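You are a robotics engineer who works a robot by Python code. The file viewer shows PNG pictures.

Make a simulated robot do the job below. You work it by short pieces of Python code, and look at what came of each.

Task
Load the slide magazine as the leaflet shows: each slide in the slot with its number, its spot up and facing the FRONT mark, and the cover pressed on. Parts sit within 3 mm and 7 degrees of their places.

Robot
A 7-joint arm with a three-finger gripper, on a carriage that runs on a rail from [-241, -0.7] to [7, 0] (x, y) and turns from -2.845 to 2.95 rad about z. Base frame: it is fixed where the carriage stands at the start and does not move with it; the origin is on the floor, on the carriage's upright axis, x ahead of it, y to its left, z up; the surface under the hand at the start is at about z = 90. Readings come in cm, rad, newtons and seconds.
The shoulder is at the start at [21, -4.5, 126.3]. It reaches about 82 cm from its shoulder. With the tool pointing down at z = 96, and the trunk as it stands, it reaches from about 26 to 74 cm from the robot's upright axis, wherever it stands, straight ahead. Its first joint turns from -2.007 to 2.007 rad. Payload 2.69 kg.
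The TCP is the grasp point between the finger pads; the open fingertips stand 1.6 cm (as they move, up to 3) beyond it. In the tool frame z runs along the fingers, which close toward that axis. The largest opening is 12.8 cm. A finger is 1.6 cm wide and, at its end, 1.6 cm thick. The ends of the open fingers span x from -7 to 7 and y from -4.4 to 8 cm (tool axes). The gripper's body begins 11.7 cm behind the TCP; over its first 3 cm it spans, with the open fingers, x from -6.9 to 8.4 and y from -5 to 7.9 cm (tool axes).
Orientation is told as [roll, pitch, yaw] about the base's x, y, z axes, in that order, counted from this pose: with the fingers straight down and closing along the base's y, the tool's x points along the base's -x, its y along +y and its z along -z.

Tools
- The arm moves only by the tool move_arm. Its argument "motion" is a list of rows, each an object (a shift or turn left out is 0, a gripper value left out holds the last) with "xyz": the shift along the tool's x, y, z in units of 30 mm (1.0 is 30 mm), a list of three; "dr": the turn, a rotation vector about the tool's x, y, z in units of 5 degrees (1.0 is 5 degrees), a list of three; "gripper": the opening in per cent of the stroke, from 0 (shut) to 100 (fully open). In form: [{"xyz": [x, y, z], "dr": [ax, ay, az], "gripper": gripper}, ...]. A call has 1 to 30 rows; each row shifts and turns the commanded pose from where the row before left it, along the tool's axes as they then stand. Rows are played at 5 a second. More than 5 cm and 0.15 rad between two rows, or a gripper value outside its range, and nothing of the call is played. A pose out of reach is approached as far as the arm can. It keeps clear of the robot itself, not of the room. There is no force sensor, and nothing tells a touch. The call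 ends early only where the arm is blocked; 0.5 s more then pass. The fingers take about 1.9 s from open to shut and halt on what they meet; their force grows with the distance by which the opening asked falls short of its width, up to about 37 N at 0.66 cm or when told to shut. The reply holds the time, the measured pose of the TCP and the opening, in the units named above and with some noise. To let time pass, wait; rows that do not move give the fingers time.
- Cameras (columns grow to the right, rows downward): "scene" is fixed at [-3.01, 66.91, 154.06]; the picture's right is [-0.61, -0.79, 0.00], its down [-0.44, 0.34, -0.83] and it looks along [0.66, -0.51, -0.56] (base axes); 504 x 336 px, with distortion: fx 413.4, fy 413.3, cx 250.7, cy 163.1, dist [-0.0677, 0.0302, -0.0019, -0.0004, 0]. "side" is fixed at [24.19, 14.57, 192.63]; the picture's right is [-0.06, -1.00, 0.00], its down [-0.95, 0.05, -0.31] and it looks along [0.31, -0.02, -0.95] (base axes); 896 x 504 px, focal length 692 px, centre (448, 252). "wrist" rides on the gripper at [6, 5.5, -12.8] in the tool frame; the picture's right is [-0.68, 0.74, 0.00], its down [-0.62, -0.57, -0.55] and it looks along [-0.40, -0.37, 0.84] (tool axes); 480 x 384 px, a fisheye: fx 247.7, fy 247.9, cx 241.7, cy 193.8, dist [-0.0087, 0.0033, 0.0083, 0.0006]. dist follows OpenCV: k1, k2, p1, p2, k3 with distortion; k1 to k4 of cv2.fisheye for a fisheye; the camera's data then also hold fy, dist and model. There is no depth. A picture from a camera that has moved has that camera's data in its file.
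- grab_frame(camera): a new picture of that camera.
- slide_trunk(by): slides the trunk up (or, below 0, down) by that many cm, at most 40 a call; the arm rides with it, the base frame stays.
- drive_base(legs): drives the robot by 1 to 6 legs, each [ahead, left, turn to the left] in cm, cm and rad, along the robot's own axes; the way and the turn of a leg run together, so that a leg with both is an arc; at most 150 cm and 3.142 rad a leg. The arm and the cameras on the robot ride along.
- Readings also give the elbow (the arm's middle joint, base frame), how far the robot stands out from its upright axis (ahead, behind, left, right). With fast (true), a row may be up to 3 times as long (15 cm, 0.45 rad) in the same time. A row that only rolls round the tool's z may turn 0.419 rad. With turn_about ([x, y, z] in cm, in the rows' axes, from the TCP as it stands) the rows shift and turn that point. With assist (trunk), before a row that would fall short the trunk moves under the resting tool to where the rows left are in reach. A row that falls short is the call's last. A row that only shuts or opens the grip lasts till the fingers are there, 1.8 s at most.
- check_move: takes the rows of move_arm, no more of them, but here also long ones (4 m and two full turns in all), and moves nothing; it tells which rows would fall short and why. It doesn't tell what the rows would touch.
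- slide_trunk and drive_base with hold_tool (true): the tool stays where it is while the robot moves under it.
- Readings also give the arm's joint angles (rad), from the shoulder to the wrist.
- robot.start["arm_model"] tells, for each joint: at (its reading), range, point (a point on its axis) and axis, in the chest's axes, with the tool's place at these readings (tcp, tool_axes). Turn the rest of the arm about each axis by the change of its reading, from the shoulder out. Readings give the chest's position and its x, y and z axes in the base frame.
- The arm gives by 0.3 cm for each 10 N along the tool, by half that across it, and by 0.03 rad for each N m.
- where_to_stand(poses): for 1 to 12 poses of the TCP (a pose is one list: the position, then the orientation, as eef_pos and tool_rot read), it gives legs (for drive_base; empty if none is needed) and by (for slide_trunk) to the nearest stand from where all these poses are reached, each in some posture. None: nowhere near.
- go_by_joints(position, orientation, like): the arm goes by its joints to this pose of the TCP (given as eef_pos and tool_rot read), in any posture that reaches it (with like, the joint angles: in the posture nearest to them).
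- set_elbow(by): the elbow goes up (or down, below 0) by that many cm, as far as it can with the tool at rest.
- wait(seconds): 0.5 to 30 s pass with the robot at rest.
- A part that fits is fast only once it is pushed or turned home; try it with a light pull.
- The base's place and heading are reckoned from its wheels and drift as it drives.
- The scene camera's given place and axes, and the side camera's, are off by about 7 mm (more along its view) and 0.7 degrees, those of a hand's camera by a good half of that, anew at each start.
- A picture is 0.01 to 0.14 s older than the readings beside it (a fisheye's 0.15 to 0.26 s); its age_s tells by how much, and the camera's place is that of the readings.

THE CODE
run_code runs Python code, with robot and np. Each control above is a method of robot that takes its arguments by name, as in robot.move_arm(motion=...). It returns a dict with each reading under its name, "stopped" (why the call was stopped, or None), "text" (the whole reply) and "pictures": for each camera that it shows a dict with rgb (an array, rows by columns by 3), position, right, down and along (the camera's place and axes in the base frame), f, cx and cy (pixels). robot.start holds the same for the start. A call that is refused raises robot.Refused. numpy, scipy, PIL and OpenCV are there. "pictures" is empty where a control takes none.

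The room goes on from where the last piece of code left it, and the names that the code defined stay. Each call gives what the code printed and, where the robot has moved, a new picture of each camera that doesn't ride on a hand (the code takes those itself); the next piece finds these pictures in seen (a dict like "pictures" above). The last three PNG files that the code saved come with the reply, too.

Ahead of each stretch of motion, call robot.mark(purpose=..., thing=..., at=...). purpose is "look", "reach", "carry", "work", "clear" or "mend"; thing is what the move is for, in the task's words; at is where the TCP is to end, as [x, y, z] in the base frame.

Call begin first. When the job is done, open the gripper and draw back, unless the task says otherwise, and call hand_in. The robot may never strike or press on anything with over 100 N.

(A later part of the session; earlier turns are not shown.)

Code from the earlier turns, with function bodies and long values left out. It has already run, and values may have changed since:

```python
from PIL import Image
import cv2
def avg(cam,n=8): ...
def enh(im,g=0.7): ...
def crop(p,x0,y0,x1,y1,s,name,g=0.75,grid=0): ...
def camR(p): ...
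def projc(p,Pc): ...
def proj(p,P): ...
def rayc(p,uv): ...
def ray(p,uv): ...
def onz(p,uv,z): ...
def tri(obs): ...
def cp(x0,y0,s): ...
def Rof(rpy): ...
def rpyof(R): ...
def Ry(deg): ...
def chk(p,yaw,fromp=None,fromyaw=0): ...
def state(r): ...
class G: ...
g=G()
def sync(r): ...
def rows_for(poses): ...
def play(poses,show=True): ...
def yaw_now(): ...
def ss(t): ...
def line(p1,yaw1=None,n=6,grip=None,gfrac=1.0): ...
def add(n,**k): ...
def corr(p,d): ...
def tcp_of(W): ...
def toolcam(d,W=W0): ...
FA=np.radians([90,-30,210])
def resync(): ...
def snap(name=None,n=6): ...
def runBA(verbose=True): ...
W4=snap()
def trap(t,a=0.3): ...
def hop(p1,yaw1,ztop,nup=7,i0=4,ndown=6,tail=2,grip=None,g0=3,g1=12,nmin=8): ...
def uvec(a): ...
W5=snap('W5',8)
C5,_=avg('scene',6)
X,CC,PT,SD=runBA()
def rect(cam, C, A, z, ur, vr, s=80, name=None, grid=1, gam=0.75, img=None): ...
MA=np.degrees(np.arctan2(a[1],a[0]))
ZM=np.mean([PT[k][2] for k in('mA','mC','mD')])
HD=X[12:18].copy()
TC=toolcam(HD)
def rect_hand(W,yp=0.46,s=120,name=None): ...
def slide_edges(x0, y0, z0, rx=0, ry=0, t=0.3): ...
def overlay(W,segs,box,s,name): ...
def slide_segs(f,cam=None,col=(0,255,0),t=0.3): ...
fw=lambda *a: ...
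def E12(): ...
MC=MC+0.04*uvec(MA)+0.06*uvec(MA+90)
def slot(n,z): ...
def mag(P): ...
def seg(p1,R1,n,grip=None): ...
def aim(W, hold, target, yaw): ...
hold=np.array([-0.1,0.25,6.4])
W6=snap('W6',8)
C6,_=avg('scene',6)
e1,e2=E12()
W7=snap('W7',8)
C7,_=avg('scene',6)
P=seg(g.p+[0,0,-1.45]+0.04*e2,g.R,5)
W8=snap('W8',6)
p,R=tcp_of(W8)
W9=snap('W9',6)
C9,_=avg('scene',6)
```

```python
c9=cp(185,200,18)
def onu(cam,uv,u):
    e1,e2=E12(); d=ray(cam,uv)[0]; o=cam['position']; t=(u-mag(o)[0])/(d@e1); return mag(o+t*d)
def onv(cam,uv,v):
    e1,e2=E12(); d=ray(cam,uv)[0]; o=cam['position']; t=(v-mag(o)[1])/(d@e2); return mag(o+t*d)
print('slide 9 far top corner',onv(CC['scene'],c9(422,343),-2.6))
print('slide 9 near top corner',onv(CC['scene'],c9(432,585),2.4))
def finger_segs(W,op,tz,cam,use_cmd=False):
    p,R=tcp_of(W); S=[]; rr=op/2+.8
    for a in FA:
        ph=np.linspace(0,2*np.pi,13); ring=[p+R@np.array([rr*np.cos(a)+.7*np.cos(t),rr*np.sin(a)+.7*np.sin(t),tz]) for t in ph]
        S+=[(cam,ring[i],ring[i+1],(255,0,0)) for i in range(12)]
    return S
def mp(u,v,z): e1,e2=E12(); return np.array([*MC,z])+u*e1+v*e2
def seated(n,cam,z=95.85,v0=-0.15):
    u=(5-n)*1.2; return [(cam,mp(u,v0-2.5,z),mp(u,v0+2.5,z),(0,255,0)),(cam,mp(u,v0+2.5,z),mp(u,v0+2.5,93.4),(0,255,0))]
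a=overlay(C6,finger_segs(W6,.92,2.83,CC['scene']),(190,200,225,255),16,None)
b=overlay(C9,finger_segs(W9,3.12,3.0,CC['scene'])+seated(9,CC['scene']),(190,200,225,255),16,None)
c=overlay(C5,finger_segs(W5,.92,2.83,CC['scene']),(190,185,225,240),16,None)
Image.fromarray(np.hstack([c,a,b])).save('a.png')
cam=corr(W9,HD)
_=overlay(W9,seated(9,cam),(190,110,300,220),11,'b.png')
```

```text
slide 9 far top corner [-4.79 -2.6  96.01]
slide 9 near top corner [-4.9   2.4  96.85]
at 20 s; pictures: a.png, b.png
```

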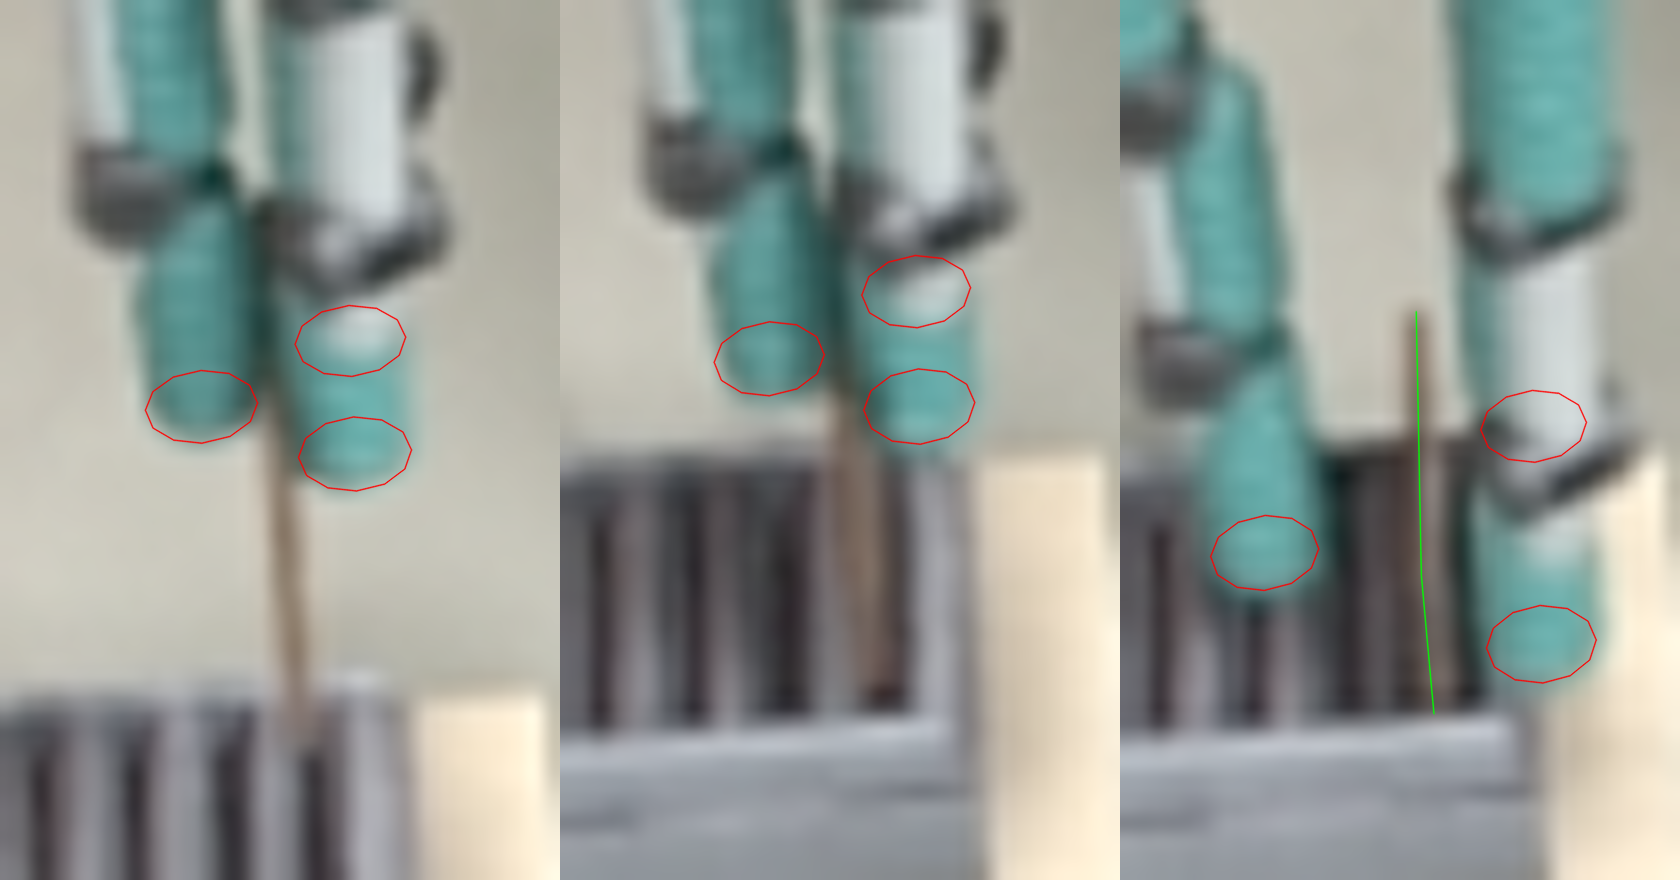

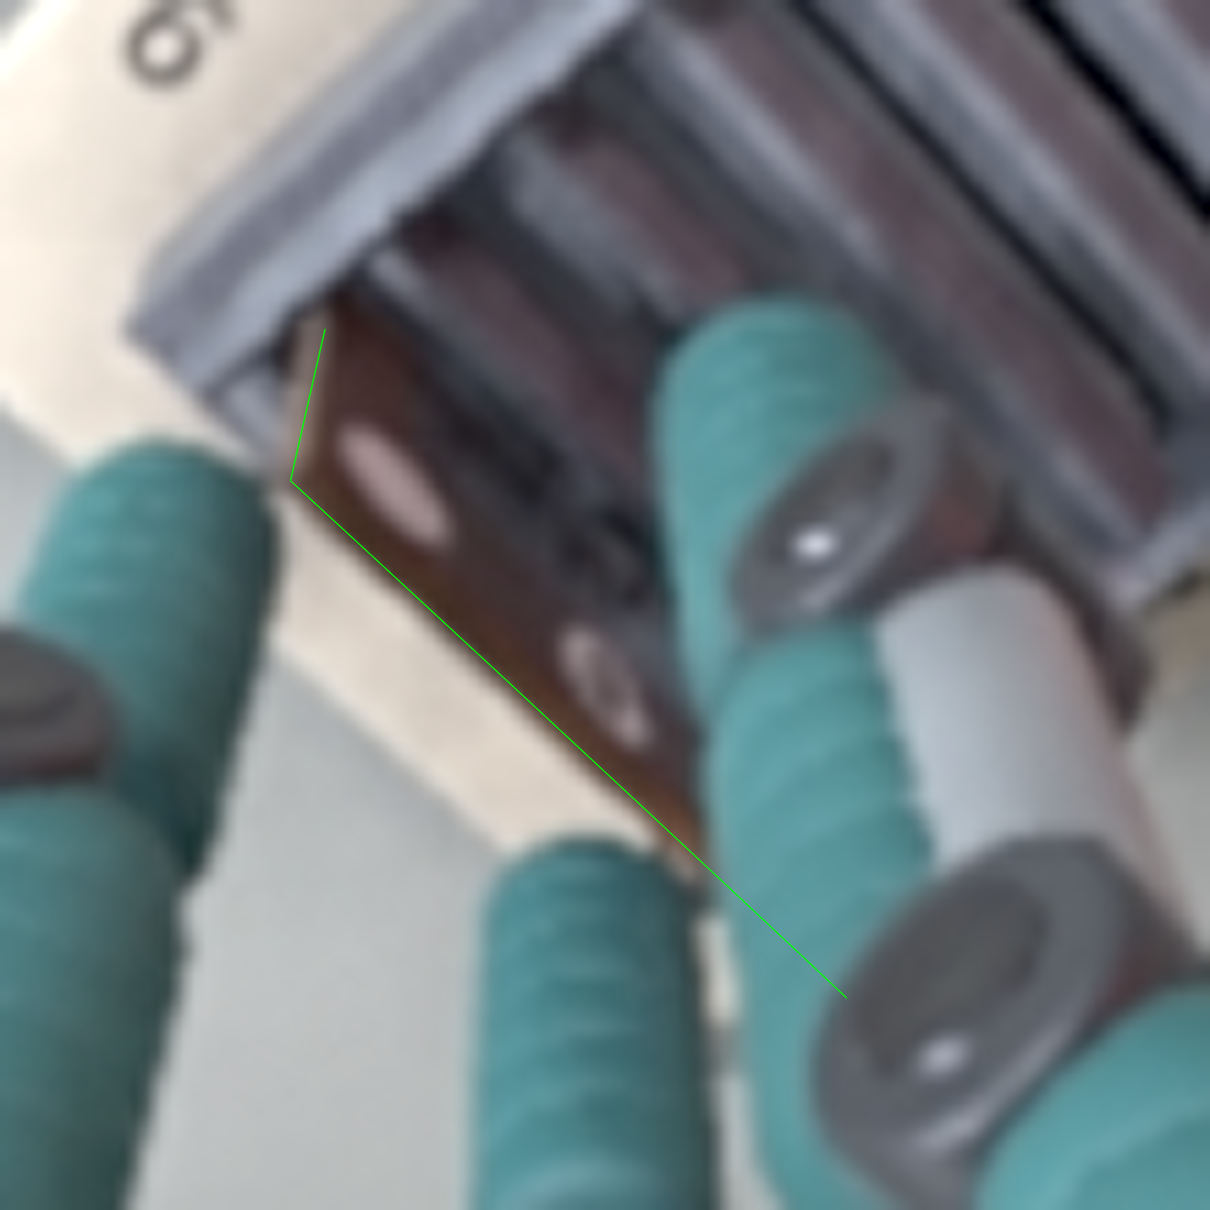

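```python
SL={n:(PT[f's{n}L']+PT[f's{n}R'])/2 for n in range(1,10)}
gro={k:[(PT[f'r{k}{e}N']+PT[f'r{k}{e}F'])/2 for e in 'LR'] for k in (1,2,3)}
RAIL={8:3,3:3,5:3,6:2,9:2,1:2,4:1,7:1,2:1}
for n in SL:
    A,B=gro[RAIL[n]]; gx=np.interp(SL[n][1],[B[1],A[1]],[B[0],A[0]]); print(n,SL[n],round(gx,2)); SL[n][0]=(gx+SL[n][0])/2
pc,Rc=W6['cmd']; B9=pc+Rc@hold-0.185*e2-0.02*e1
def slot_cmd(n): q=B9+(9-n)*1.2*e1; return q[:2]
print('slot 9 in command space',slot_cmd(9),mag(B9))
def hand_raw(W,yp=0.46,s=50):
    xs=np.arange(3.2,0.6,-1/s); zs=np.arange(0.6,7,1/s); U,V=np.meshgrid(xs,zs)
    uv=proj(TC,np.stack([U,np.full_like(U,yp),V],-1).reshape(-1,3)).reshape(*U.shape,2).astype(np.float32)-.5
    return cv2.remap(W['f32'],uv[...,0],uv[...,1],cv2.INTER_CUBIC),U,V
def spot(W,dark=False,guess=(1.85,2.1)):
    raw,U,V=hand_raw(W); L=raw.min(2) if not dark else -raw.max(2); cx,cz=guess
    for _ in range(5):
        d=np.hypot((U-cx)/.62,(V-cz)/.75); inner=np.median(L[d<.45]); outer=np.median(L[(d>.9)&(d<1.05)])
        w=np.clip(((L-outer)/(inner-outer)-.35)/.3,0,1)*(d<1.05); cx,cz=(w*U).sum()/w.sum(),(w*V).sum()/w.sum()
    return np.array([cx,cz])
for W in (W4,W5,W6,W7,W8): print(spot(W))
SP9=spot(W6)
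TY=91.15
def grasp_pose(n):
    yaw=TY-180 if n in (6,2) else TY
    return np.array([*(SL[n][:2]-0.33*uvec(yaw+90)),96.95]),yaw
def fetch(n,ztop=103.0):
    tgt,yaw=grasp_pose(n)
    P=hop(tgt,yaw,ztop,nup=5,i0=2,ndown=8,tail=4,grip=24,g0=1,g1=5)
    return P,tgt,yaw
P,tgt,yaw=fetch(8)
for q,Q,gr in P[:6]+P[-10:]: print(q,np.degrees(rpyof(Q)[2]).round(1),gr)
print(len(P),robot.check_move(motion=rows_for(P))['text'])
```

```text
1 [ 58.35 -17.34  95.3 ] 58.32
2 [ 51.34 -17.47  95.29] 51.3
3 [65.24 -7.72 95.28] 65.2
4 [51.    1.5  95.29] 50.94
5 [ 65.36 -17.22  95.3 ] 65.37
6 [58.03  1.66 95.29] 57.99
7 [51.16 -8.01 95.29] 51.12
8 [65.    1.75 95.27] 65.03
9 [58.11 -7.79 95.29] 58.15
slot 9 in command space [50.88 35.48] [-5.04 -0.24 93.95]
[1.86 1.95]
[1.85 1.94]
[1.85 1.93]
[1.85 1.93]
[1.85 1.92]
[50.51 35.48 98.07] -32.8 24.0
[50.51 35.48 99.43] -32.8 24.0
[ 50.54  35.43 101.06] -32.6 24.0
[ 50.69  35.08 102.43] -31.3 24.0
[ 51.07  34.22 103.  ] -28.2 24.0
[ 51.7   32.78 103.  ] -22.9 24.0
[ 63.31   6.39 103.  ] 74.1 24.0
[ 64.16   4.45 103.  ] 81.2 24.0
[ 64.79   3.01 102.74] 86.5 24.0
[ 65.17   2.15 102.05] 89.7 24.0
[ 65.32   1.81 101.09] 91.0 24.0
[65.34  1.75 99.97] 91.2 24.0
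[65.34  1.75 98.86] 91.2 24.0
[65.34  1.75 97.9 ] 91.2 24.0
[65.34  1.75 97.21] 91.2 24.0
[65.34  1.75 96.95] 91.2 24.0
27 every row is in reach
at 20 s; pictures: scene, side
```

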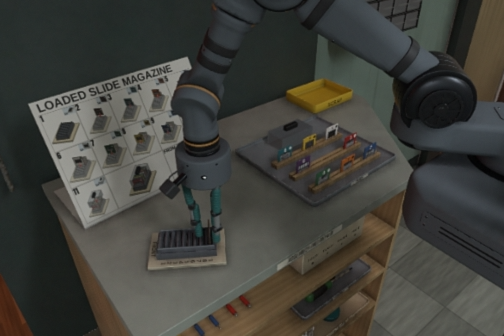

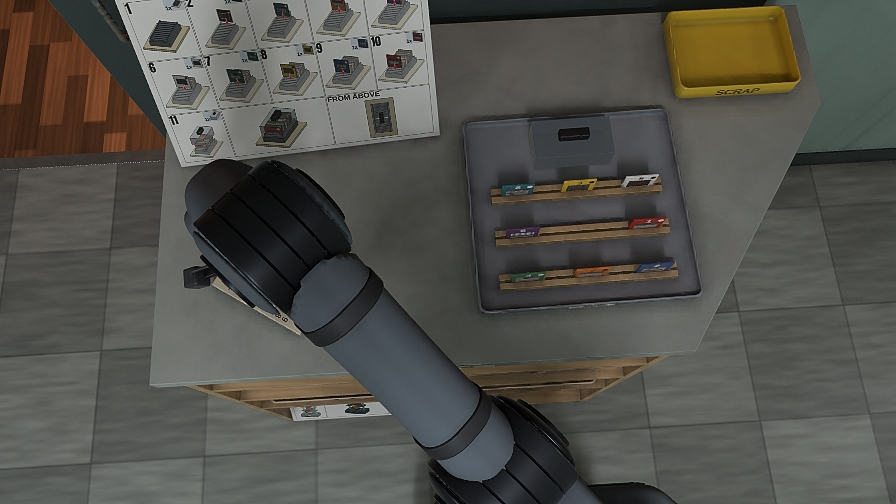

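```python
robot.mark(purpose='reach',thing='slide 8',at=[float(v) for v in tgt])
r=play(P)
Wa=snap(n=5); Ca,_=avg('scene',4); Sa,_=avg('side',4)
Image.fromarray(rect_hand(Wa)).save('a.png')
cam=corr(Wa,HD); n=8
overlay(Wa,[(cam,PT[f's{n}L'],PT[f's{n}R'],(255,255,0))],(165,100,305,230),8,'b.png')
_=overlay(Sa,seated(9,CC['side']),(200,215,350,345),8,'c.png')
print(spot(Wa))
```

```text
t 25.4 pos [65.36, 1.87, 96.83] cmd [65.34  1.75 96.95] rot [0.0, 0.0, 1.594] cmd [0.0, 0.0, 1.591] open 3.12 stopped None 
  q [0.154, -0.265, 0.876, 1.791, -0.136, 0.552, -1.628] chest [5.99, -0.07, 128.34]
cam-derived tcp [65.35  1.6  96.89] [0.0015, 0.0006, 1.5933] minus cmd [ 0.   -0.15 -0.06]
[1.75 2.44]
at 25 s; pictures: scene, side, a.png, b.png, c.png
```

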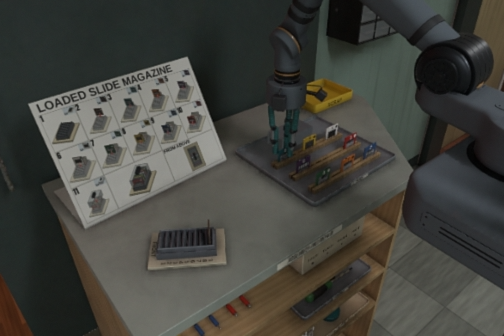

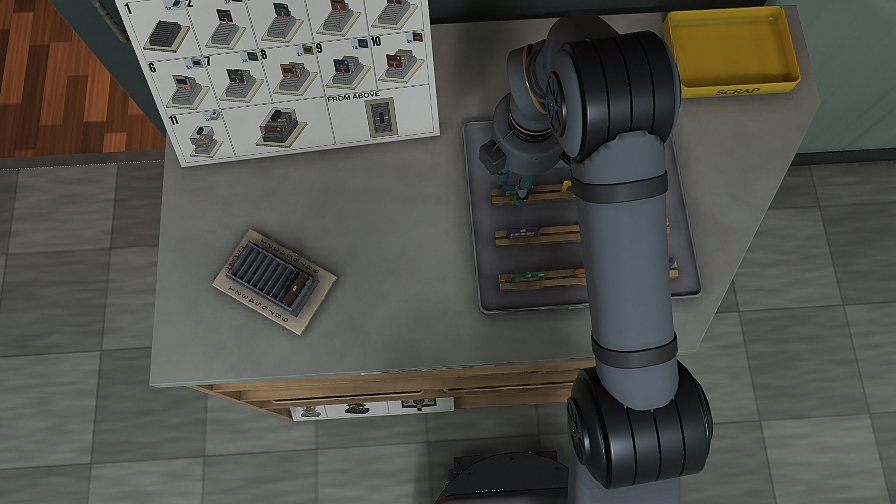

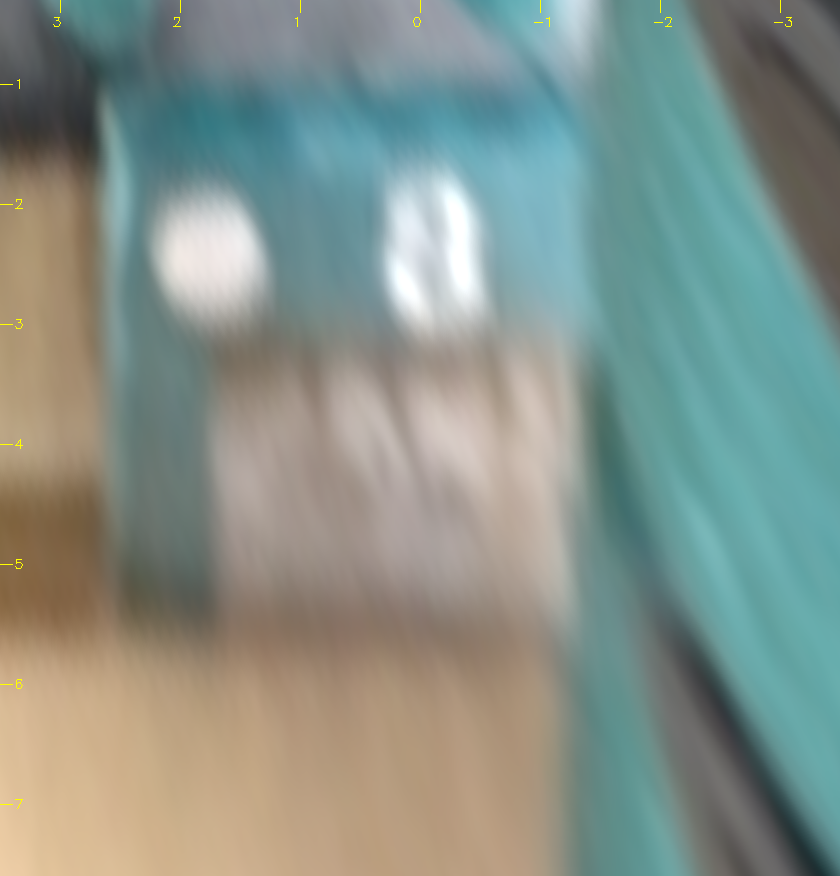

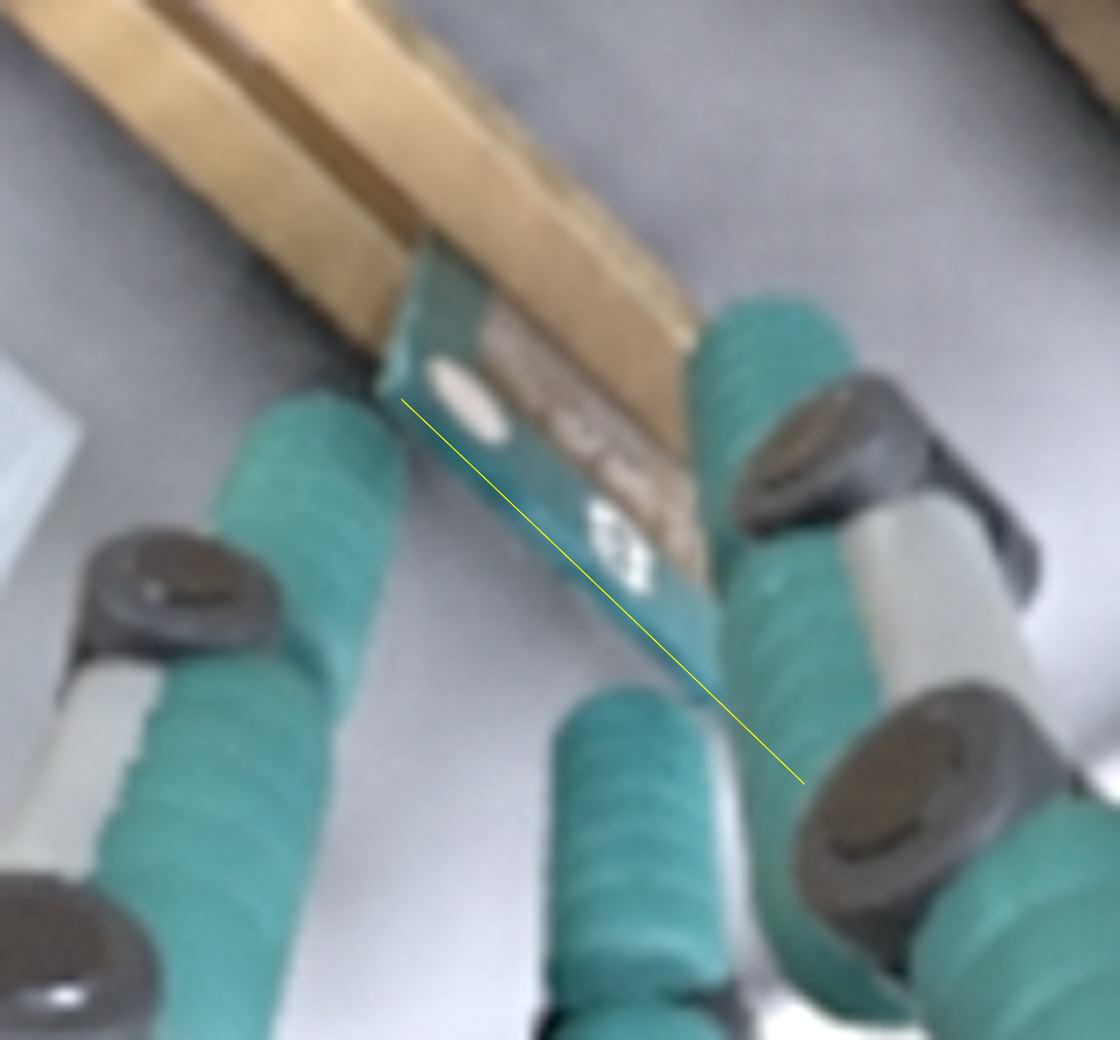

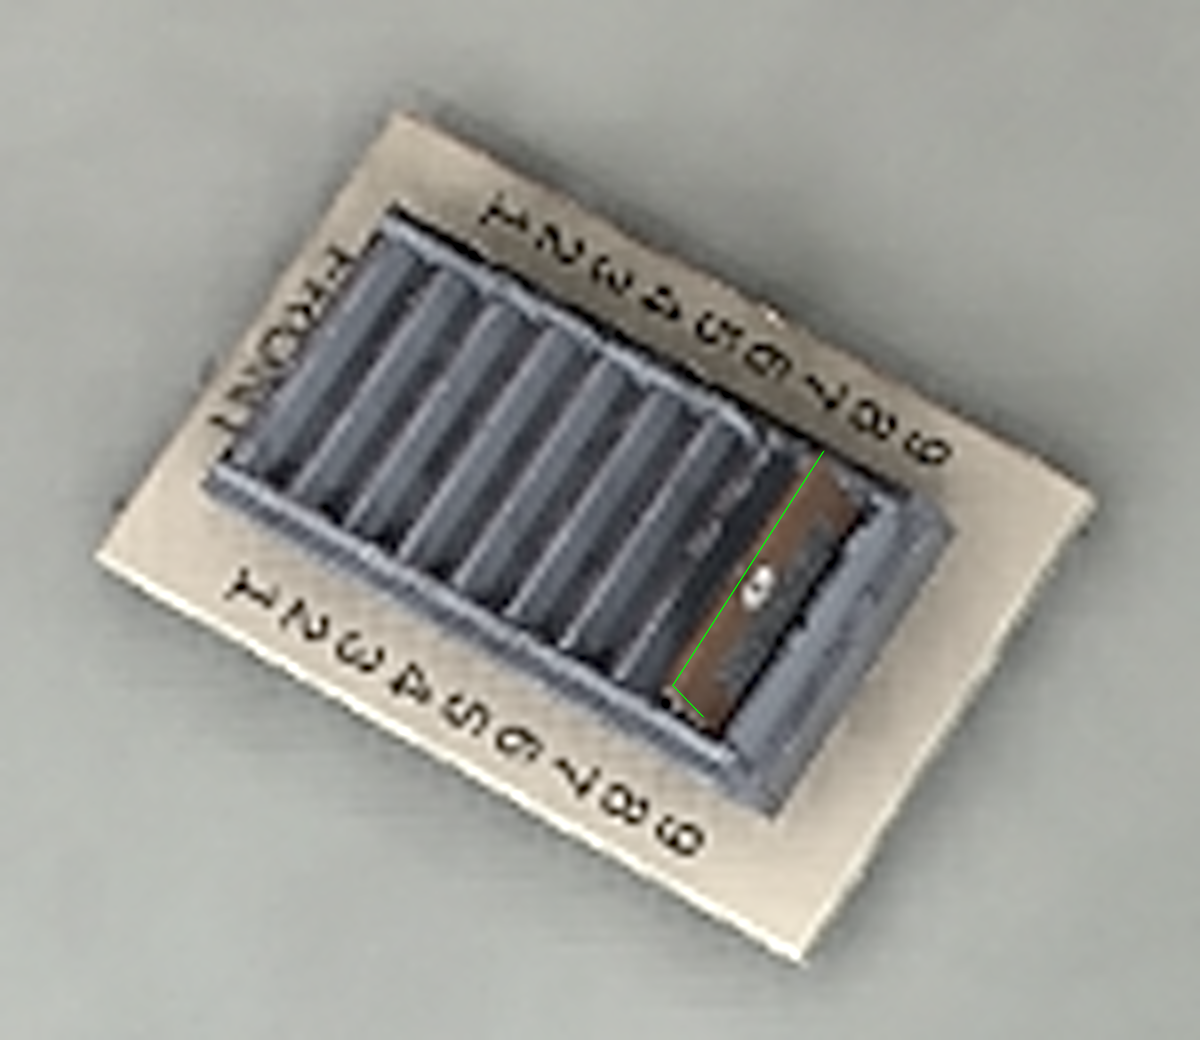

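```python
r=play([(g.p,g.R,0)])
Wb=snap(n=6); sp=spot(Wb); print(sp,sp-SP9)
Image.fromarray(np.hstack([rect_hand(Wa),rect_hand(Wb)])).save('a.png')
def held(sp):
    d=sp-SP9
    return np.array([-0.1+d[0],0.25,6.4+d[1]])
def carry(n,h,zb=94.0):
    yaw=MA-90; R=Ry(yaw); tgt=np.array([*slot_cmd(n),zb])-R@h
    return hop(tgt,yaw,105.3,nup=8,i0=4,ndown=8,tail=3),tgt
h=held(sp); P,tgt=carry(8,h)
for q,Q,gr in P[-9:]: print(q,np.degrees(rpyof(Q)[2]).round(1),mag(q+Q@h))
print(len(P))
```

```text
t 26.3 pos [65.31, 1.86, 96.82] cmd [65.34  1.75 96.95] rot [0.002, 0.0, 1.594] cmd [0.0, 0.0, 1.591] open 0.88 stopped None 
  q [0.154, -0.265, 0.876, 1.789, -0.136, 0.553, -1.628] chest [6.02, -0.05, 128.34]
cam-derived tcp [65.29  1.59 96.89] [0.0034, 0.0005, 1.5925] minus cmd [-0.06 -0.17 -0.06]
[1.82 2.18] [-0.04  0.25]
[ 53.21  31.6  105.3 ] -15.6 [-6.77 -4.35 98.65]
[ 52.4   33.58 105.1 ] -22.7 [-5.55 -2.64 98.45]
[ 51.8   35.06 104.57] -27.9 [-4.63 -1.36 97.93]
[ 51.44  35.94 103.83] -31.1 [-4.09 -0.6  97.18]
[ 51.3   36.3  102.97] -32.4 [-3.87 -0.29 96.33]
[ 51.28  36.35 102.12] -32.6 [-3.84 -0.24 95.47]
[ 51.28  36.35 101.37] -32.6 [-3.84 -0.24 94.73]
[ 51.28  36.35 100.85] -32.6 [-3.84 -0.24 94.2 ]
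[ 51.28  36.35 100.65] -32.6 [-3.84 -0.24 94.  ]
28
at 26 s; pictures: scene, side, a.png
```

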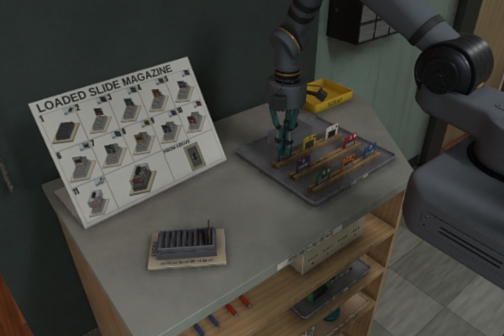

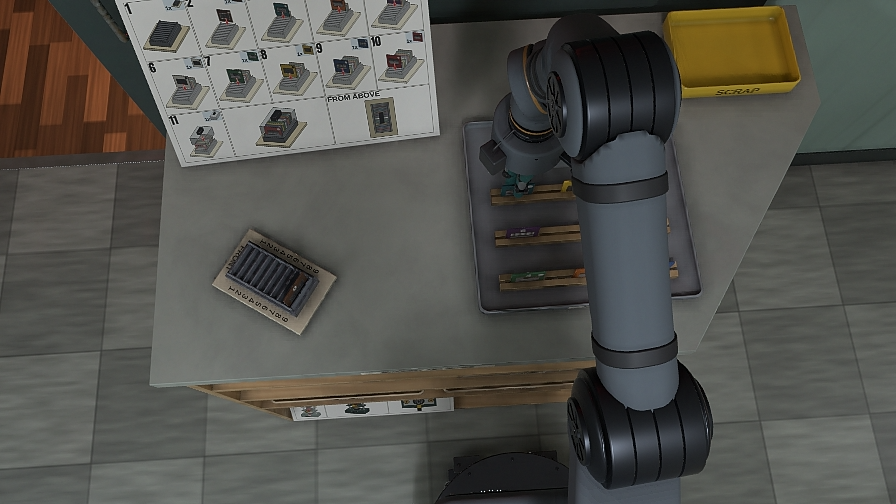

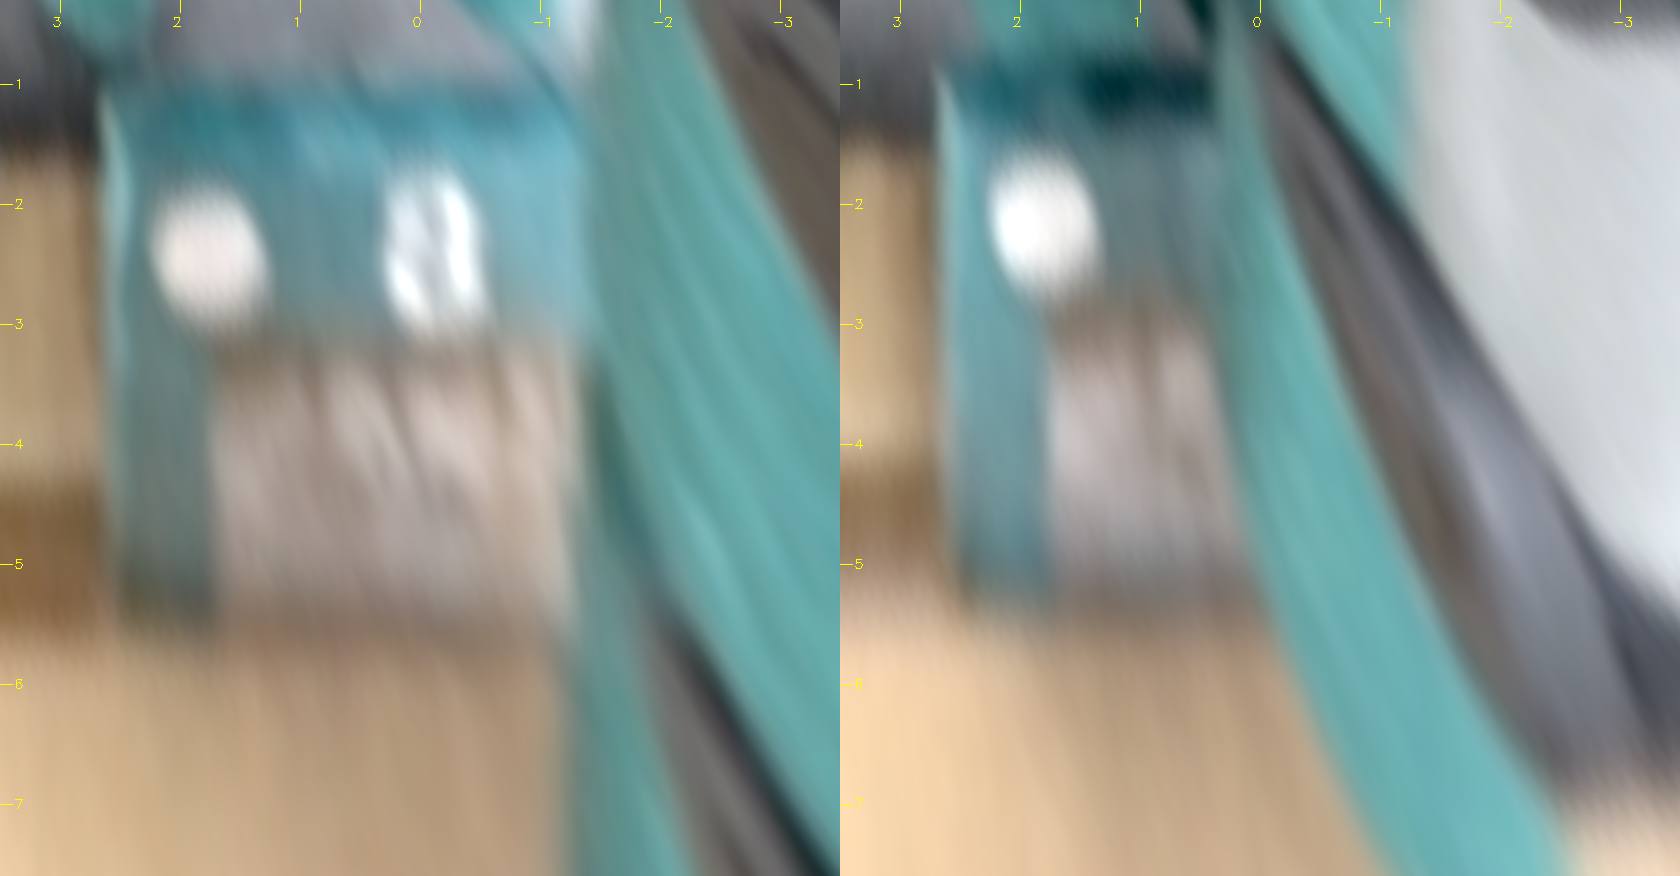

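```python
def ridge(W):
    # where the magazine shows in this picture (u,v shift) from divider ridges and wall tops
    cam=corr(W,HD); raw,us,vs=rect(cam,MC,MA,ZM,(-6.5,6.5),(-3.6,3.6),s=50); L=raw.mean(2)
    sel=(us>1.5)&(us<5.3); pv=L[:,sel].mean(1)
    def pk(x,p,c,w):
        m=np.abs(x-c)<w; q=p[m]; t=q.max()-0.35*(q.max()-q.min()); ww=np.clip(q-t,0,None); return (ww*x[m]).sum()/ww.sum()
    v1,v2=pk(vs,pv,2.7,.42),pk(vs,pv,-2.75,.36)
    return v1,v2
def lineup(n,W,h,tag=''):
    v1,v2=ridge(W); p,R=tcp_of(W); b=mag(p+R@h)
    print(f'{tag} walls {v1:.2f} {v2:.2f}; bottom u {b[0]-(5-n)*1.2:+.2f} v rel {b[1]-(v1+v2)/2:+.2f} (aim -0.20) z {b[2]:.2f}')
    return b[1]-(v1+v2)/2
for t,W in (('W6',W6),('W7',W7),('W8',W8),('W9',W9)): lineup(9,W,hold,t)
def views(n,W,Wprev,C=None):
    raw=rect(corr(W,HD),MC,MA,ZM,(-8,8),(-4.5,4.5),name='a.png')
    Image.fromarray(np.hstack([rect_hand(Wprev,s=90),rect_hand(W,s=90)])).save('b.png')
    C,_=avg('scene',4); crop(C,145,200,230,265,12,'c.png'); return C
robot.mark(purpose='carry',thing='slide 8',at=[float(tgt[0]),float(tgt[1]),99.0])
r=play(P)
Wc=snap(n=6); sp=spot(Wc); h=held(sp); print(sp,h); lineup(8,Wc,h); Cc=views(8,Wc,Wb)
```

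```text
W6 walls 2.68 -2.80; bottom u +0.00 v rel +0.01 (aim -0.20) z 93.97
W7 walls 2.61 -2.87; bottom u -0.01 v rel -0.12 (aim -0.20) z 92.50
W8 walls 2.60 -2.87; bottom u -0.06 v rel -0.14 (aim -0.20) z 91.09
W9 walls 2.72 -2.80; bottom u -0.04 v rel +0.17 (aim -0.20) z 91.03
t 32.2 pos [51.22, 36.49, 100.56] cmd [ 51.28  36.35 100.65] rot [-0.003, 0.001, -0.564] cmd [0.0, 0.0, -0.568] open 0.88 stopped None 
  q [-0.682, -0.093, 0.773, 1.808, -0.168, 0.653, 1.169] chest [6.02, -0.05, 128.34]
cam-derived tcp [ 51.29  36.51 100.57] [-0.0006, 0.0006, -0.5619] minus cmd [ 0.02  0.16 -0.08]
[1.82 2.11] [-0.13  0.25  6.58]
 walls 2.73 -2.77; bottom u -0.10 v rel -0.14 (aim -0.20) z 93.99
at 32 s; pictures: scene, side, a.png, b.png, c.png
```

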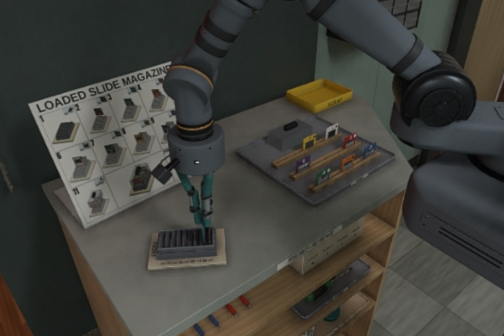

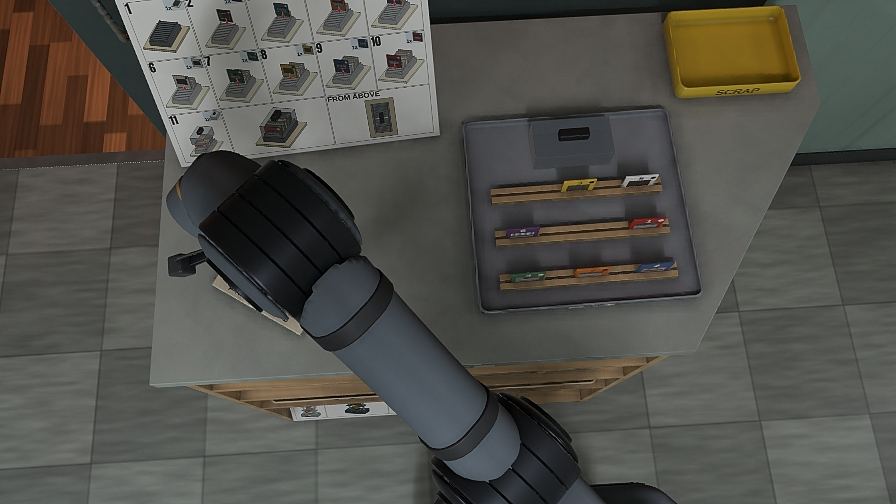

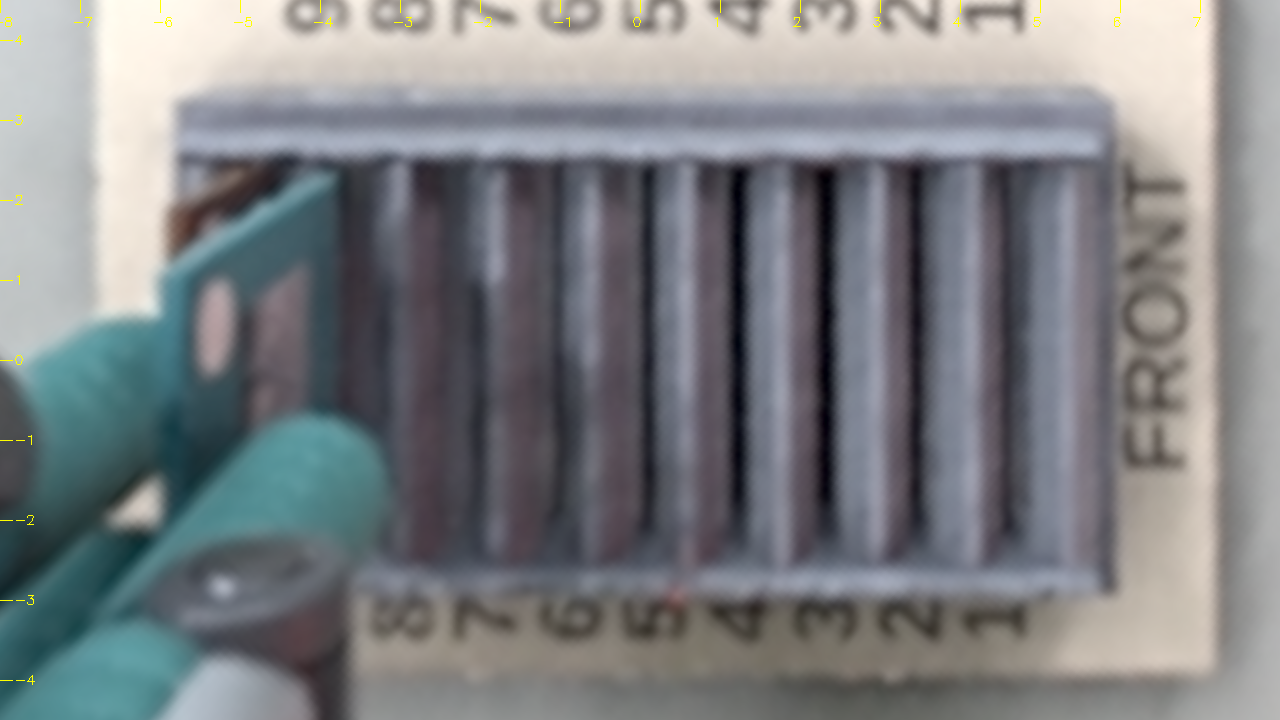

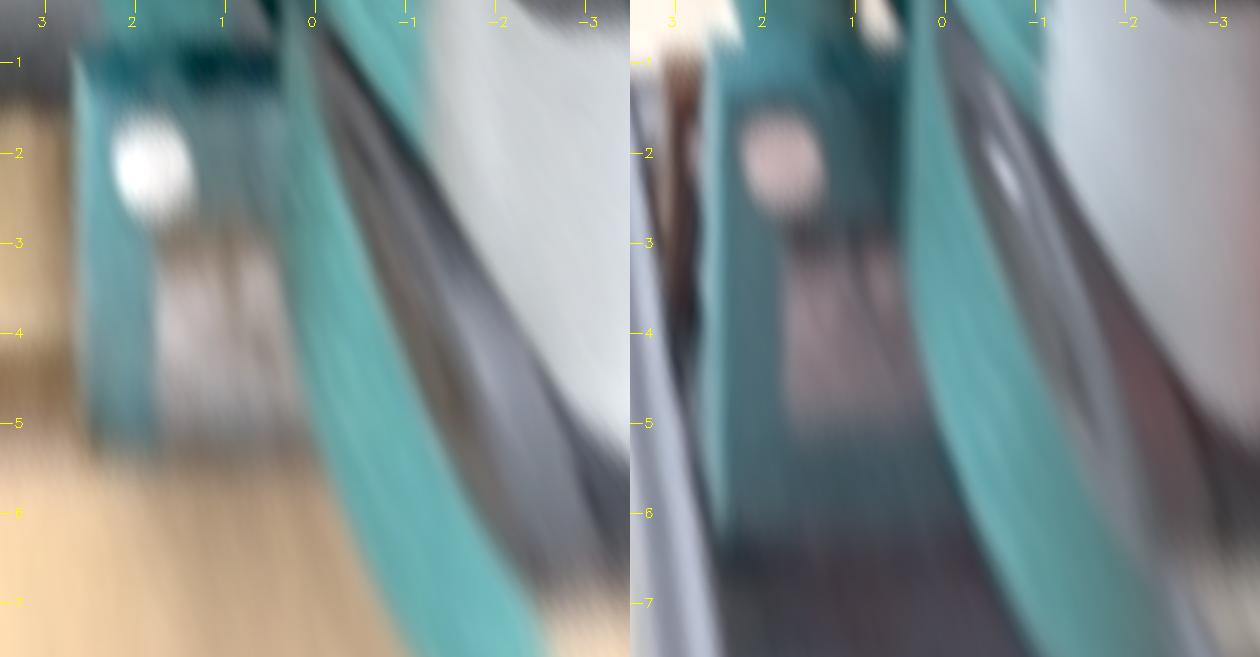

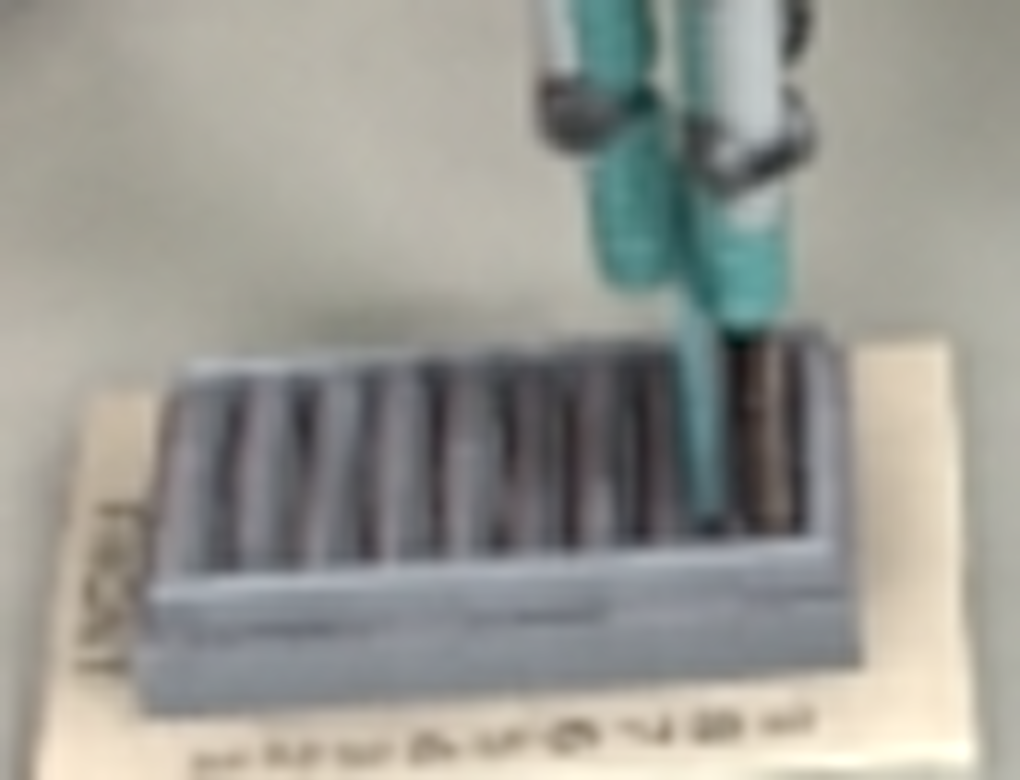

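```python
ZREL=99.02
def insert(n,W,h,du=None,dv=None):
    v1,v2=ridge(W); p,R=tcp_of(W); b=mag(p+R@h)
    if du is None: du=-0.7*(b[0]-(5-n)*1.2)
    if dv is None: dv=0.9*(-0.18-(b[1]-(v1+v2)/2))
    print('correction u,v',round(du,2),round(dv,2))
    p0=g.p.copy(); N=6; P=[]
    for i in range(1,N+1):
        q=p0+(du*e1+dv*e2)*ss(i/2); q[2]=p0[2]+(ZREL-p0[2])*ss(i/N); P.append((q,g.R,None))
    return P
r=play(insert(8,Wc,h))
Wd=snap(n=6); print(spot(Wd)); lineup(8,Wd,h); Cd=views(8,Wd,Wc)
```

```text
correction u,v 0.07 -0.04
t 33.7 pos [51.4, 36.53, 99.07] cmd [51.34 36.39 99.02] rot [-0.001, 0.001, -0.564] cmd [0.0, 0.0, -0.568] open 0.88 stopped None 
  q [-0.682, -0.091, 0.815, 1.799, -0.157, 0.611, 1.182] chest [6.01, -0.06, 128.35]
cam-derived tcp [51.44 36.46 99.07] [-0.0023, 0.0028, -0.5635] minus cmd [0.1  0.07 0.05]
[1.82 2.1 ]
 walls 2.58 -2.94; bottom u -0.07 v rel -0.12 (aim -0.20) z 92.49
at 34 s; pictures: scene, side, a.png, b.png, c.png
```

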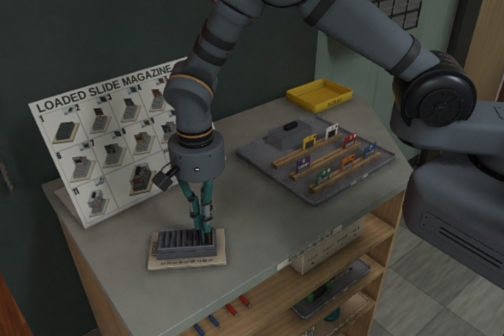

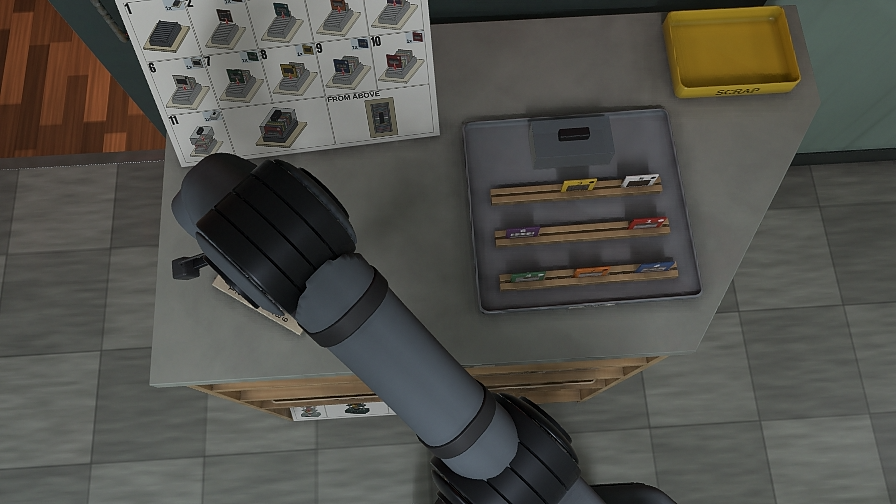

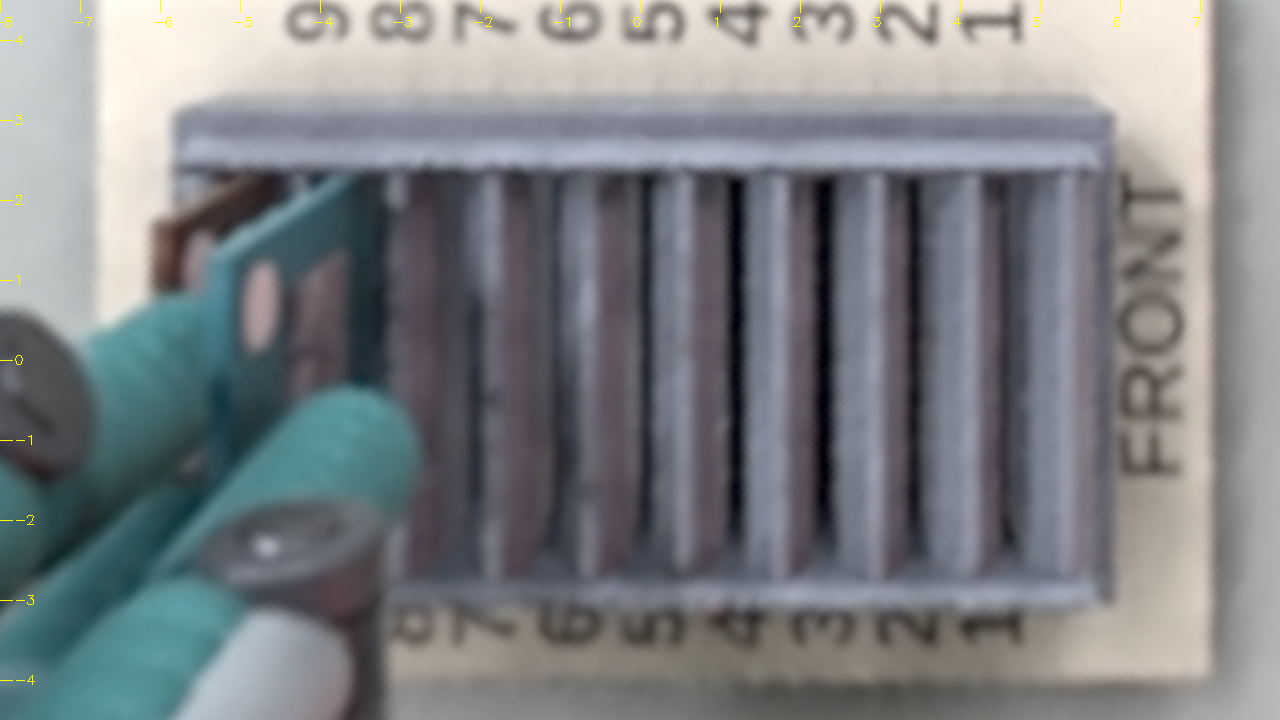

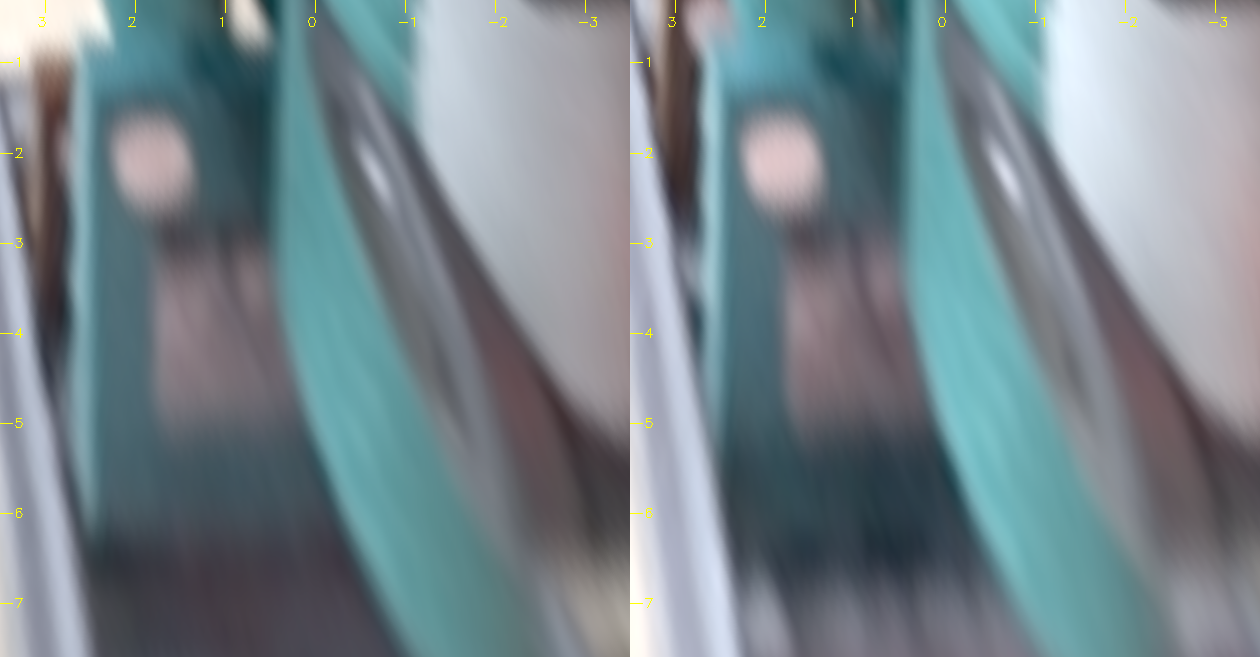

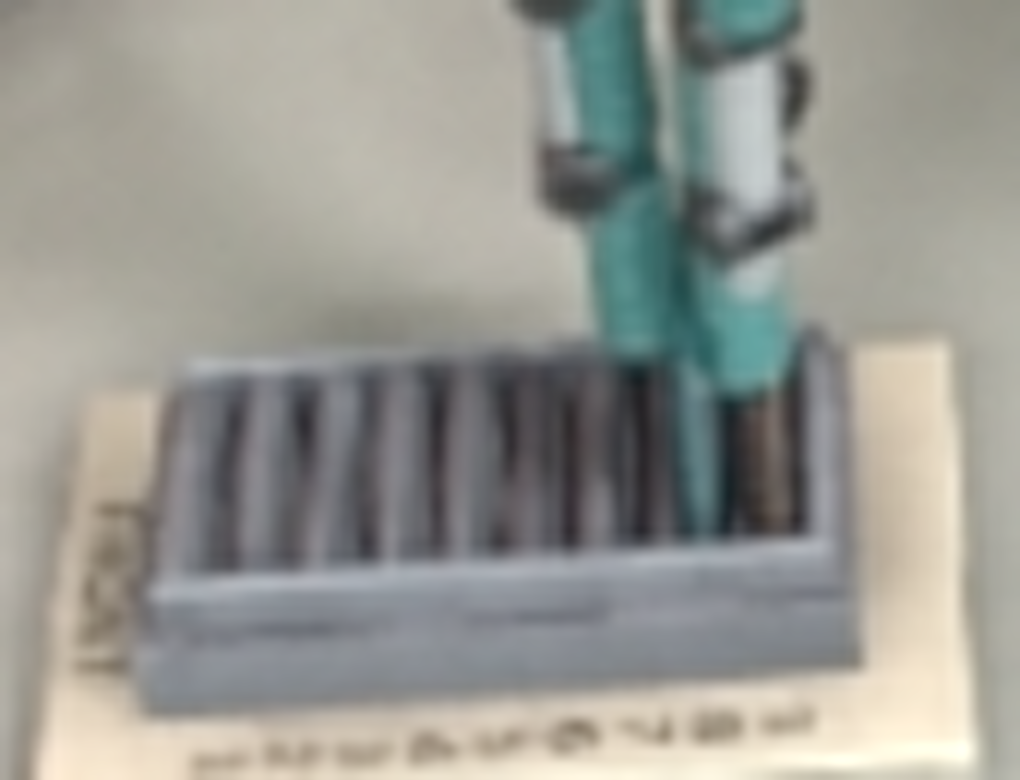

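```python
robot.mark(purpose='clear',thing='slide 8',at=[float(v) for v in g.p])
r=play([(g.p,g.R,13),(g.p,g.R,13)])
We=snap(n=6); Ce=views(8,We,Wd)
cam=corr(We,HD)
_=overlay(We,seated(9,cam)+seated(8,cam),(190,110,300,220),10,'b.png')
_=overlay(Ce,seated(9,CC['scene'])+seated(8,CC['scene']),(175,200,230,260),16,'c.png')
```

```text
t 34.5 pos [51.39, 36.52, 99.13] cmd [51.34 36.39 99.02] rot [-0.001, 0.001, -0.564] cmd [0.0, 0.0, -0.568] open 1.59 stopped None 
  q [-0.682, -0.091, 0.813, 1.799, -0.157, 0.614, 1.182] chest [5.99, -0.07, 128.34]
cam-derived tcp [51.48 36.54 99.13] [-0.0004, 0.0002, -0.5618] minus cmd [0.14 0.15 0.11]
at 35 s; pictures: scene, side, a.png, b.png, c.png
```

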